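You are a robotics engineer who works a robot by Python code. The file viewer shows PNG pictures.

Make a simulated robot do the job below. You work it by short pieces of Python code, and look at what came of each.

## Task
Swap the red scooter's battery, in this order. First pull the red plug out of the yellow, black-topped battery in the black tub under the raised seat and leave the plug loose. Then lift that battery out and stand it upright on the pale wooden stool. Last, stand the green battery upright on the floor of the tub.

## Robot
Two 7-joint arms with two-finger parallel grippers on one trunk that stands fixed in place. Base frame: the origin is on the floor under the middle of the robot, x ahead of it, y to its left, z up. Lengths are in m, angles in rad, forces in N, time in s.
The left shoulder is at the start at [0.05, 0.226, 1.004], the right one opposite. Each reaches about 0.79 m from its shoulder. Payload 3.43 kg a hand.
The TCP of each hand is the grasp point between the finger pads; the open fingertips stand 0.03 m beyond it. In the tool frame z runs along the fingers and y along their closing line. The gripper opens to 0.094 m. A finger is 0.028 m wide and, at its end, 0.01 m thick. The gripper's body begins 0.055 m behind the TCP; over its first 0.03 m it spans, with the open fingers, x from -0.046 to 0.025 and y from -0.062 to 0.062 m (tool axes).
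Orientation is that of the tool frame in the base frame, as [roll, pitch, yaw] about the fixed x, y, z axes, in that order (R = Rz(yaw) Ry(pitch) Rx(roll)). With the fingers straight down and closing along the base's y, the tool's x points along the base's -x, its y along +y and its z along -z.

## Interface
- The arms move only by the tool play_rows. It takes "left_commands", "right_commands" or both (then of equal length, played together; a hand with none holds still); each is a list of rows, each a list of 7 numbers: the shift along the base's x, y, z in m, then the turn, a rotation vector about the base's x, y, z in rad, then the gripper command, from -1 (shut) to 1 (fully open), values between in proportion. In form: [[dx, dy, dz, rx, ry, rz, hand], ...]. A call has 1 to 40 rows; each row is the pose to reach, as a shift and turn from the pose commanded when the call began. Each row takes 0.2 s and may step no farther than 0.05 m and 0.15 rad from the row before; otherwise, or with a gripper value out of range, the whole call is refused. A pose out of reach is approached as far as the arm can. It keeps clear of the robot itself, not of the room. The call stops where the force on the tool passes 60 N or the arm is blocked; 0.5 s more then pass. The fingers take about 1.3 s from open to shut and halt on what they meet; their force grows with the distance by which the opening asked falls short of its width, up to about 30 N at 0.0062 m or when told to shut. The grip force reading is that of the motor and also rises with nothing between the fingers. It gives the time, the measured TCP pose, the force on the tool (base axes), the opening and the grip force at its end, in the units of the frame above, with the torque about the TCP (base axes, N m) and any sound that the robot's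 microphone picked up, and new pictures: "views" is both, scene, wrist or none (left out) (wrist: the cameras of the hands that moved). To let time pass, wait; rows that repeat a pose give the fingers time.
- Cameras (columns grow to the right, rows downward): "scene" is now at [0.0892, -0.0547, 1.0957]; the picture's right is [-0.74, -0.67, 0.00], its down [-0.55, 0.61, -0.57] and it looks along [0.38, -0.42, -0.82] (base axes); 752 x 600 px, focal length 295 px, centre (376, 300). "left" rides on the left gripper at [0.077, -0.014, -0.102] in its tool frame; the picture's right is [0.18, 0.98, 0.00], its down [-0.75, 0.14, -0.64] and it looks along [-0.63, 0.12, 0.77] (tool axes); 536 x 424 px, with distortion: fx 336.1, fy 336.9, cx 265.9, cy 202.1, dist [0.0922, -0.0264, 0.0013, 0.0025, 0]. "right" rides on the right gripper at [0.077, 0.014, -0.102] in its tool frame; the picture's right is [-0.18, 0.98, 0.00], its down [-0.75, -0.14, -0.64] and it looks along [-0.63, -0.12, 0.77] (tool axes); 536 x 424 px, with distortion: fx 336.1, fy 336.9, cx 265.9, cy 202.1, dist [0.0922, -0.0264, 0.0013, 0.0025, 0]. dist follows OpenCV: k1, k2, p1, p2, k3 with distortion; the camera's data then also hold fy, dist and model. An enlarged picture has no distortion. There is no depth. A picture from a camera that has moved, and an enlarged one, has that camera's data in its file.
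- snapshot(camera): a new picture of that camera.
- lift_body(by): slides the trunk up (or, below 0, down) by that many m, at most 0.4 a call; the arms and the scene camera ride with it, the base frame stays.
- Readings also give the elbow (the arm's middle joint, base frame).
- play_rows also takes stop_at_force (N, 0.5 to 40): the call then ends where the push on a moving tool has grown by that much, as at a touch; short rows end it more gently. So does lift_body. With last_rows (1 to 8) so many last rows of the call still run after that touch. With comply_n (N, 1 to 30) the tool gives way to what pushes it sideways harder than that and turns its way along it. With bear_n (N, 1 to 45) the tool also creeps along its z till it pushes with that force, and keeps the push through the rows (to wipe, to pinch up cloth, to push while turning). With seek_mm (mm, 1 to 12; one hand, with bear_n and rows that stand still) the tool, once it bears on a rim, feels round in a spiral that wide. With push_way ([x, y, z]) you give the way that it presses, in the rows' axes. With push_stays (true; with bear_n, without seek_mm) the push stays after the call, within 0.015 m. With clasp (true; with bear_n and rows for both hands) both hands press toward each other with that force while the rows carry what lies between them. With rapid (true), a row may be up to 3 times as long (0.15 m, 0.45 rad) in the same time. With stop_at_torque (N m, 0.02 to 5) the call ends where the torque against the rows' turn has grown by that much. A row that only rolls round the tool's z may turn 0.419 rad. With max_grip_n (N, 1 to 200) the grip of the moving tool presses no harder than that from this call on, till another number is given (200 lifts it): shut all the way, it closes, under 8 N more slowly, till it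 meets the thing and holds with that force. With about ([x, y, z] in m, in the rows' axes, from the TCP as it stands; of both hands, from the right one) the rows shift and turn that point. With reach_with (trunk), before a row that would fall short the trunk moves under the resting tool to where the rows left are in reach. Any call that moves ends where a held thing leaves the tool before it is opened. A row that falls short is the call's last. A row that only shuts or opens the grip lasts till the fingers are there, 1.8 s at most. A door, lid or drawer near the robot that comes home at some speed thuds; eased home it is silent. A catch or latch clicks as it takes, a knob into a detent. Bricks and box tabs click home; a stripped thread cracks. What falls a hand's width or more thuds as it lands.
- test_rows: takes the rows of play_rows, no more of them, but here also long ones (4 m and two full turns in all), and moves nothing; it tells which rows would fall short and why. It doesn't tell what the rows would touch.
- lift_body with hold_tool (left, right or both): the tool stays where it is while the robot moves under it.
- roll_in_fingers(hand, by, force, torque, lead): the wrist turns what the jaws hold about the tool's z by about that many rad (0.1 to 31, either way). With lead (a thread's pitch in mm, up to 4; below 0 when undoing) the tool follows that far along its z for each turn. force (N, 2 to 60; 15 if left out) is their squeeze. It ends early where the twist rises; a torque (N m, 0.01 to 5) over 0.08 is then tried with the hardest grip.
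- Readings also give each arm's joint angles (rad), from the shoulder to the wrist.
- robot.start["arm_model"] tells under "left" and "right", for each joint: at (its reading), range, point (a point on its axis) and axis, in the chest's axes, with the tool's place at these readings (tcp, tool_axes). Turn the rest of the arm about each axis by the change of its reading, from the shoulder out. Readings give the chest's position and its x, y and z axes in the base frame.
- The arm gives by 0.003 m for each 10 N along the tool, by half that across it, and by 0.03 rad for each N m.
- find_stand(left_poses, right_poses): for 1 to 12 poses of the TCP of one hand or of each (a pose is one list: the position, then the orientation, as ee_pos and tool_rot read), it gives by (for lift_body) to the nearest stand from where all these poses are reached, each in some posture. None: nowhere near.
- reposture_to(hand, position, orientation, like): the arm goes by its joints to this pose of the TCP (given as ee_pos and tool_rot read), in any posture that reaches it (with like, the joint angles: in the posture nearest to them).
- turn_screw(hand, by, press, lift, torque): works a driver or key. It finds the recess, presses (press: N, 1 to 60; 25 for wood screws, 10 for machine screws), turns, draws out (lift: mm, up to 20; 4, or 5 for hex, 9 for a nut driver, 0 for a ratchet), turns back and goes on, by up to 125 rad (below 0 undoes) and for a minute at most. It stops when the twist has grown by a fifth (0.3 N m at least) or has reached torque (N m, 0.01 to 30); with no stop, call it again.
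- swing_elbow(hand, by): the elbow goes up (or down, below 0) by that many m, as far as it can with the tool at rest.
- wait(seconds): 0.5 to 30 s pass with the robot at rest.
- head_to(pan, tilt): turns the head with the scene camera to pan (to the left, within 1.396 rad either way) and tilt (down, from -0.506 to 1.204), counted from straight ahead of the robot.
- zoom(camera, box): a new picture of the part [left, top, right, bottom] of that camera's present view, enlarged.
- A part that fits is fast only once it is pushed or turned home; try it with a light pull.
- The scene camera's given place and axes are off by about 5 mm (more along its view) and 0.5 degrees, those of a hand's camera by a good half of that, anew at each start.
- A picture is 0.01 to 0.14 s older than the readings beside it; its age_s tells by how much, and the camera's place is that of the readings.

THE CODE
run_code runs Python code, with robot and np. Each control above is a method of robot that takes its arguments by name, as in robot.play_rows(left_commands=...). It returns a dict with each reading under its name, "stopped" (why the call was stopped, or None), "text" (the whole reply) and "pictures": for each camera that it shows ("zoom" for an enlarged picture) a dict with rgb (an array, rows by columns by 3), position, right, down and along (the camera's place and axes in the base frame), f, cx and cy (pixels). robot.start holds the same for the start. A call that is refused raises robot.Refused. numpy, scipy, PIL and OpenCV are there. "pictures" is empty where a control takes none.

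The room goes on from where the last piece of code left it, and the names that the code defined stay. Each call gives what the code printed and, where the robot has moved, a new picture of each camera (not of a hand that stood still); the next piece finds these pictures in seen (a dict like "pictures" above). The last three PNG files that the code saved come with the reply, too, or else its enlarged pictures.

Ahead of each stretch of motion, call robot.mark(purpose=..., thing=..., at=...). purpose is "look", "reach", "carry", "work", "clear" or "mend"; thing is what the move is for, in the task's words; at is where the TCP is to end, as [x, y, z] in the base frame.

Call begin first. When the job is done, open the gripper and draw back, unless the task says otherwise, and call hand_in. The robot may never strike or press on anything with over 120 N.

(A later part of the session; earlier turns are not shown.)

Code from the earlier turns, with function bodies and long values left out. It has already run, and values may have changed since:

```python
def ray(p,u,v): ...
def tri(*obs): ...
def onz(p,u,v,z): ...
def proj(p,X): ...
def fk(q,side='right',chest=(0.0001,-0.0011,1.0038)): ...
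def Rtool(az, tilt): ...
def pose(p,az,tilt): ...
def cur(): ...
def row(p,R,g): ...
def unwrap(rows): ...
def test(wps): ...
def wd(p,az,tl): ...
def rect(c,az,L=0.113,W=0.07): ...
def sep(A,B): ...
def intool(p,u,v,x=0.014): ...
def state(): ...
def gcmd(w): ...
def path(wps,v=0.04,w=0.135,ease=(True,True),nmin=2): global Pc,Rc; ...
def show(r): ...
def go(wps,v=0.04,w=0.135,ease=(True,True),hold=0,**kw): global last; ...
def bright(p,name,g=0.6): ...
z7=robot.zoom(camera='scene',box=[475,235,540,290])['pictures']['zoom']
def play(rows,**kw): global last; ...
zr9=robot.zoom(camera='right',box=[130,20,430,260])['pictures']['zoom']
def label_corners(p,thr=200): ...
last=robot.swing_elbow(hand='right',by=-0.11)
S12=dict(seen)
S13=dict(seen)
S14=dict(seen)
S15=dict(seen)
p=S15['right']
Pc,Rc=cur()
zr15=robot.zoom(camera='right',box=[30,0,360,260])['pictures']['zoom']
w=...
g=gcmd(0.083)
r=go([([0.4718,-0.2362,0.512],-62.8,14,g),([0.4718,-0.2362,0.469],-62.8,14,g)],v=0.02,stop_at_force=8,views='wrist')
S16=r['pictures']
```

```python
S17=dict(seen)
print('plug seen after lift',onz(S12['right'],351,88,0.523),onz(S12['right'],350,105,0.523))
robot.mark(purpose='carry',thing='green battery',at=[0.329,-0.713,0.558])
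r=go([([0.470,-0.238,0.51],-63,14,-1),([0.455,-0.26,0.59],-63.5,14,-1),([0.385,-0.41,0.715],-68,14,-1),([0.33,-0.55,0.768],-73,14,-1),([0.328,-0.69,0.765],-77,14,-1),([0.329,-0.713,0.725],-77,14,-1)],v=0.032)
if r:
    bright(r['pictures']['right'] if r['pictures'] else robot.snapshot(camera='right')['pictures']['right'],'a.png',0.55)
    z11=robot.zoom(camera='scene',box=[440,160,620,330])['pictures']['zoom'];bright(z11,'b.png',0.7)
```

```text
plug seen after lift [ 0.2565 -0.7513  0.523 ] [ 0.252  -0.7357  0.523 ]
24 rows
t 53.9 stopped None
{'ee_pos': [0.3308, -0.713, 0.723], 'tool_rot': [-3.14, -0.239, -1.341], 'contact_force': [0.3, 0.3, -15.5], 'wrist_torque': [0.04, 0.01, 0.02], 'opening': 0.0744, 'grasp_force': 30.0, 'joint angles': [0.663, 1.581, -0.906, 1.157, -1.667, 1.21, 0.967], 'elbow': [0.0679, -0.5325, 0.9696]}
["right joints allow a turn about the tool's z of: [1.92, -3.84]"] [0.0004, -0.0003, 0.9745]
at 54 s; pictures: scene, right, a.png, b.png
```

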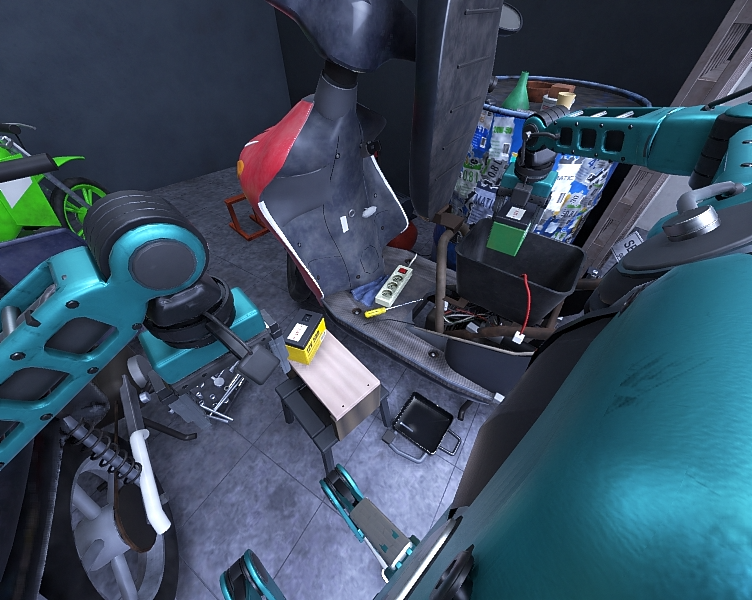

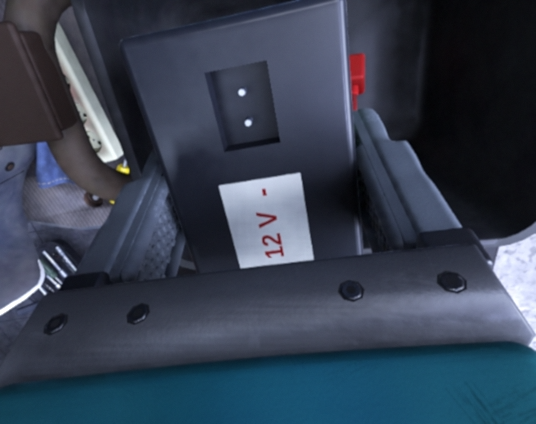

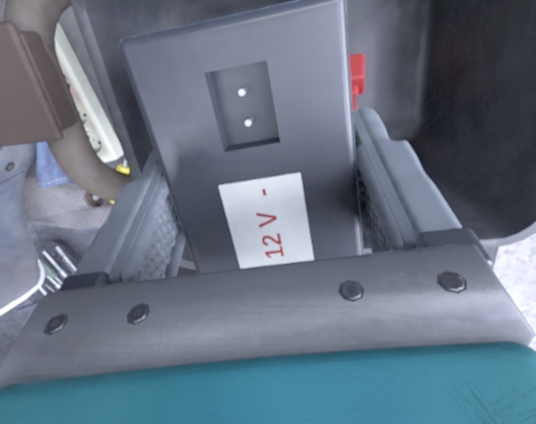

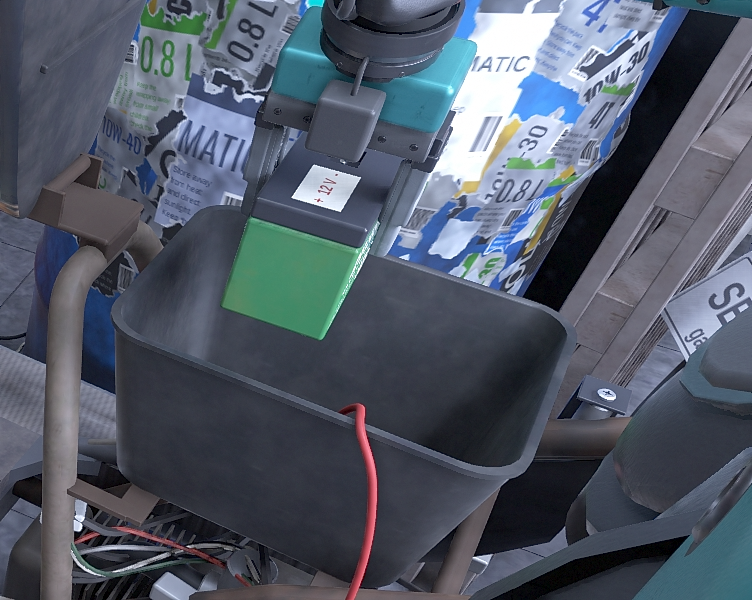

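```python
S18=dict(seen);print([onz(S18['right'],*uv,0.523) for uv in [(365,54),(364,84),(355,105)]])
robot.mark(purpose='carry',thing='green battery',at=[0.329,-0.713,0.557])
r=go([([0.329,-0.713,0.578],-77,14,-1)],v=0.025)
if r and r['stopped'] is None and r['right_contact_force'][2]<-13:
    P=cur()[0];d=np.clip(np.array([0.329,-0.713])-P[:2],-0.003,0.003)
    rows=[[float(d[0]),float(d[1]),float(zz-P[2]),0,0,0,-1] for zz in (0.573,0.568,0.564,0.561,0.559,0.557,0.555,0.553,0.551,0.549)]
    play(rows,stop_at_force=12)
z11=robot.zoom(camera='scene',box=[440,190,600,330])['pictures']['zoom'];bright(z11,'b.png',0.7)
```

```text
[array([ 0.2571, -0.7531,  0.523 ]), array([ 0.2533, -0.7298,  0.523 ]), array([ 0.2578, -0.7118,  0.523 ])]
8 rows
t 56.0 stopped None
{'ee_pos': [0.328, -0.7126, 0.5778], 'tool_rot': [-3.14, -0.239, -1.341], 'contact_force': [-0.1, -0.3, -15.4], 'wrist_torque': [0.06, -0.01, 0.0], 'opening': 0.0744, 'grasp_force': 30.2, 'joint angles': [0.597, 1.333, -1.114, 0.883, -1.618, 0.901, 0.918], 'elbow': [0.1109, -0.5178, 0.9039]}
["right joints allow a turn about the tool's z of: [2.094, -3.84]"] [0.0004, -0.0002, 0.9742]
t 58.8 stopped stopped in row 10 (right hand): the force on the tool changed by as much as was asked; the commanded pose now lies on the row's line, as far along as the tool got
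{'ee_pos': [0.3276, -0.7126, 0.5567], 'tool_rot': [-3.14, -0.246, -1.341], 'contact_force': [0.3, -0.5, -12.0], 'wrist_torque': [-0.12, -0.05, -0.04], 'opening': 0.0744, 'grasp_force': 29.3, 'joint angles': [0.579, 1.278, -1.115, 0.817, -1.614, 0.862, 0.897], 'elbow': [0.115, -0.5108, 0.8929]}
["right joints allow a turn about the tool's z of: [2.094, -3.84]", "stopped in row 10 (right hand): the force on the tool changed by as much as was asked; the commanded pose now lies on the row's line, as far along as the tool got"] [0.0002, -0.0, 0.9741]
at 59 s; pictures: scene, right, b.png
```

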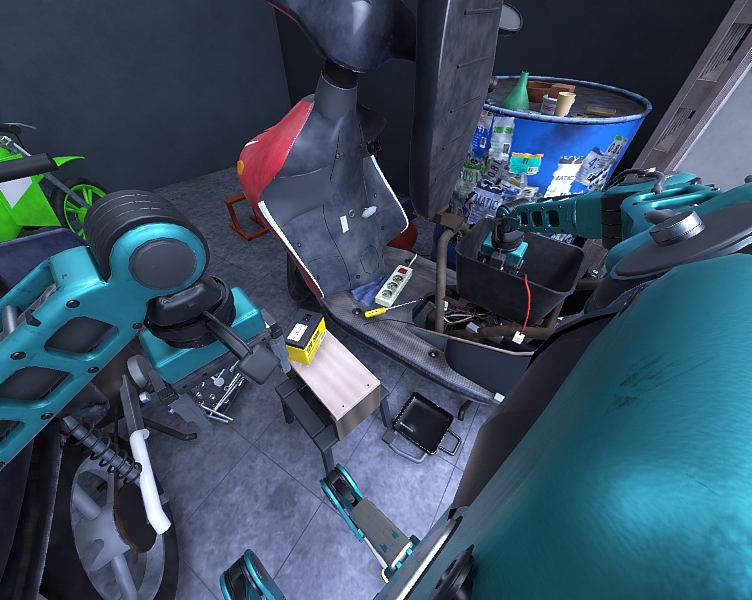

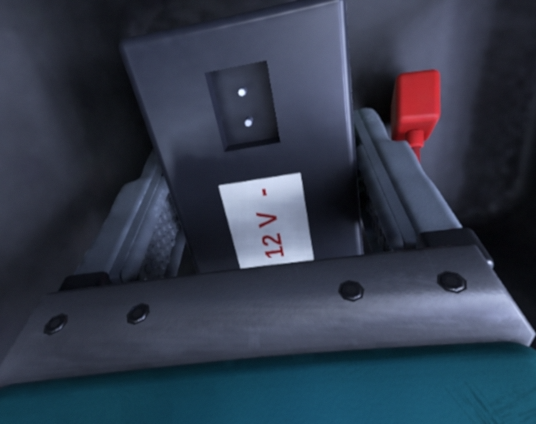

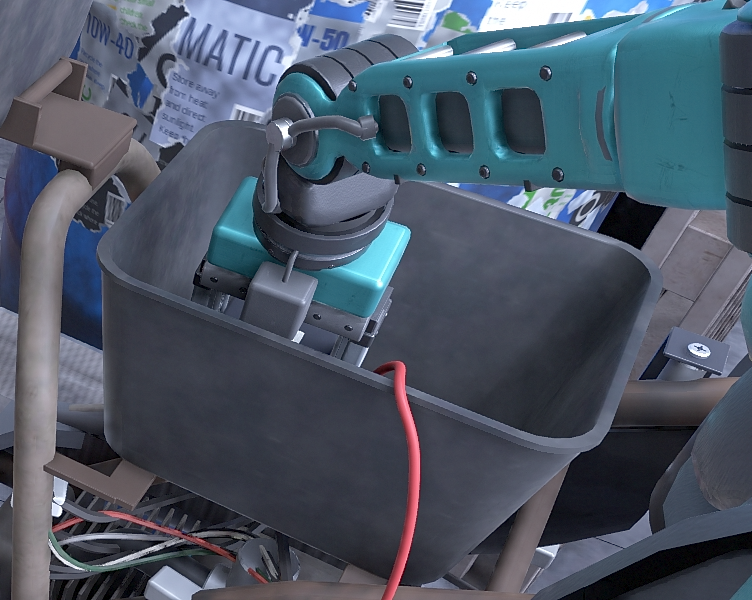

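```python
robot.mark(purpose='clear',thing='green battery',at=[0.31,-0.70,0.77])
play([[0,0,-0.002,0,0,0,-1],[0,0,-0.002,0,0,0,gcmd(0.084)]])
S19=robot.snapshot(camera='right')['pictures']
if np.linalg.norm(last['right_contact_force'])<4:
    P=cur()[0];g=gcmd(0.084)
    r=go([([P[0],P[1],0.58],-77,14,g),([P[0],P[1],0.615],-77,14,g),([0.31,-0.70,0.77],-77,14,1)],v=0.03)
zr20=robot.zoom(camera='right',box=[130,0,390,205])['pictures']['zoom'];bright(zr20,'a.png',0.55)
z12=robot.zoom(camera='scene',box=[440,190,600,330])['pictures']['zoom'];bright(z12,'b.png',0.7)
z13=robot.zoom(camera='scene',box=[265,295,395,425])['pictures']['zoom'];bright(z13,'c.png',1)
```

```text
t 60.2 stopped None
{'ee_pos': [0.3271, -0.7132, 0.5537], 'tool_rot': [-3.14, -0.246, -1.341], 'contact_force': [-0.3, -0.2, 0.1], 'wrist_torque': [0.03, 0.01, 0.02], 'opening': 0.0839, 'grasp_force': 0.1, 'joint angles': [0.579, 1.262, -1.114, 0.787, -1.607, 0.859, 0.878], 'elbow': [0.1172, -0.5082, 0.8866]}
["right joints allow a turn about the tool's z of: [2.094, -3.84]"] [0.0001, -0.0003, 0.9732]
10 rows
t 62.6 stopped None
{'ee_pos': [0.3111, -0.6985, 0.7713], 'tool_rot': [3.139, -0.247, -1.347], 'contact_force': [-0.2, 0.1, 0.1], 'wrist_torque': [-0.01, -0.01, -0.01], 'opening': 0.0926, 'grasp_force': 0.0, 'joint angles': [0.721, 1.723, -0.942, 1.318, -1.618, 1.26, 1.019], 'elbow': [0.04, -0.5292, 1.0008]}
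["right joints allow a turn about the tool's z of: [1.92, -4.014]"] [-0.0001, -0.0002, 0.9732]
at 63 s; pictures: scene, right, a.png, b.png, c.png
```

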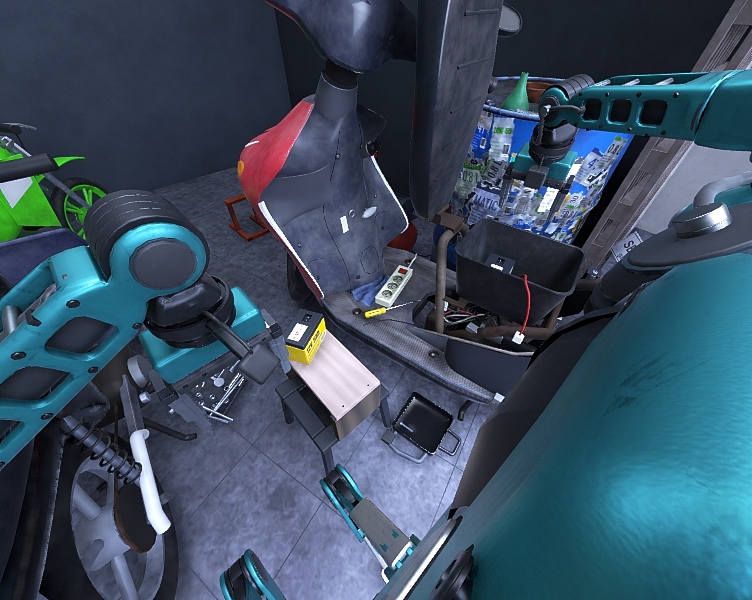

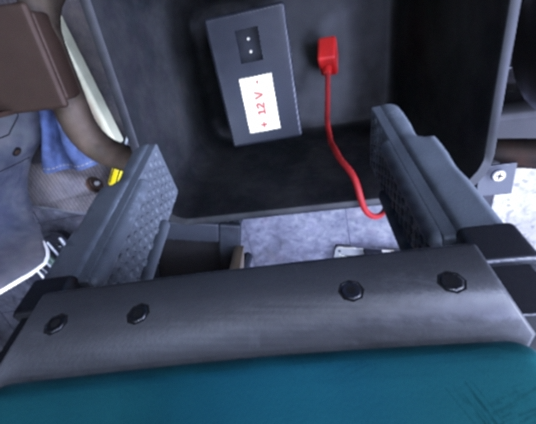

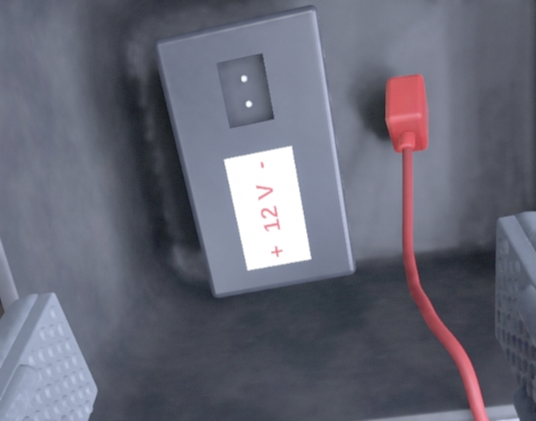

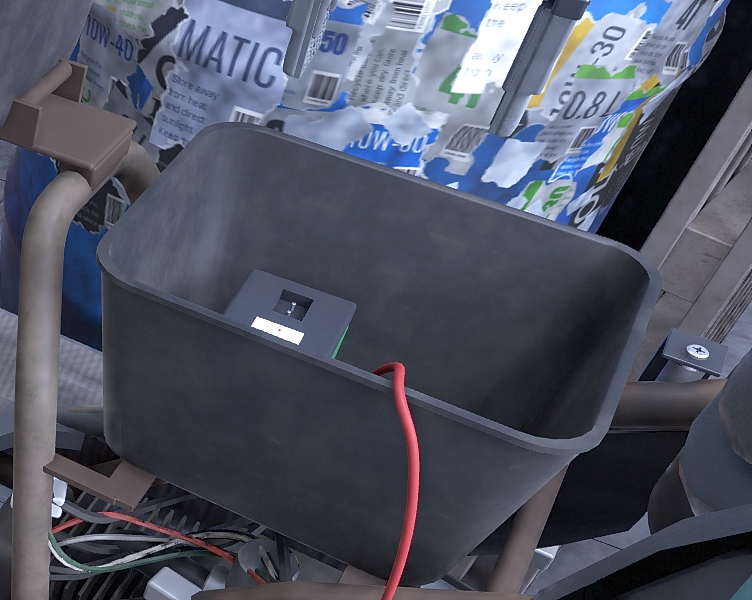

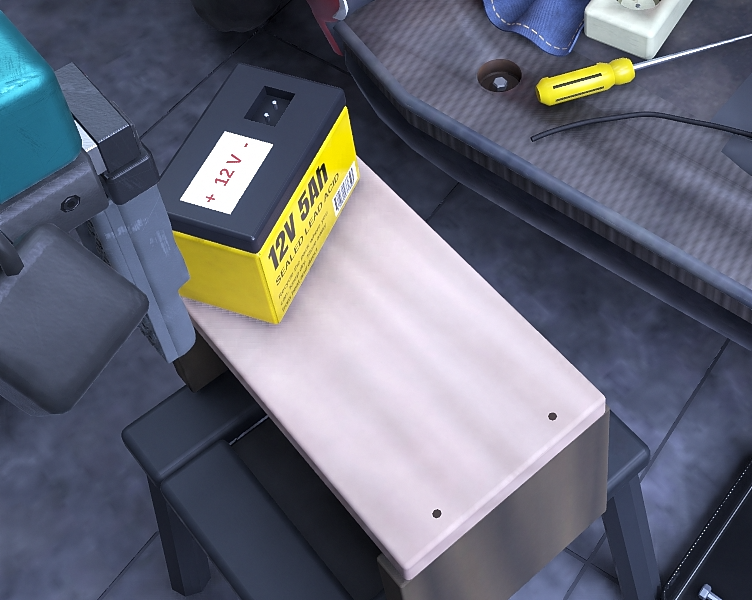

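```python
C=np.array([onz(zr20,*uv,0.563) for uv in [(156,40),(315,5),(355,273),(215,298)]])
print(C.mean(0),np.linalg.norm(np.roll(C,-1,0)-C,axis=1),np.linalg.norm(C[0]-C[2]),np.linalg.norm(C[1]-C[3]))
print('green',tri((zr20,157,42),(z12,255,268)),tri((zr20,314,7),(z12,357,305)),tri((zr20,224,159),(z12,257,316)),tri((zr20,292,146),(z12,304,334)))
print('yellow before',tri((zr9,114,66),(z7,210,207)),tri((zr9,329,18),(z7,487,268)),tri((zr9,201,212),(z7,267,335)),tri((zr9,292,197),(z7,393,364)))
```

```text
[ 0.32795  -0.714775  0.563   ] [0.06643869 0.11082116 0.06757315 0.11127596] 0.1294814658551563 0.12991135439213922
green (array([ 0.3731, -0.7598,  0.5729]), [0.0026, 0.0026]) (array([ 0.3095, -0.7748,  0.5719]), [0.001, 0.001]) (array([ 0.3453, -0.7167,  0.5728]), [0.0021, 0.0021]) (array([ 0.3163, -0.7233,  0.5723]), [0.0018, 0.0018])
yellow before (array([ 0.3683, -0.7559,  0.5719]), [0.0032, 0.0032]) (array([ 0.3088, -0.7832,  0.5736]), [0.0006, 0.0006]) (array([ 0.3322, -0.7214,  0.5716]), [0.0016, 0.0016]) (array([ 0.3055, -0.7333,  0.5723]), [0.001, 0.001])
at 63 s; pictures: none, as the robot has not moved
```

Request:
hand_in()

```text
Handed in.
```

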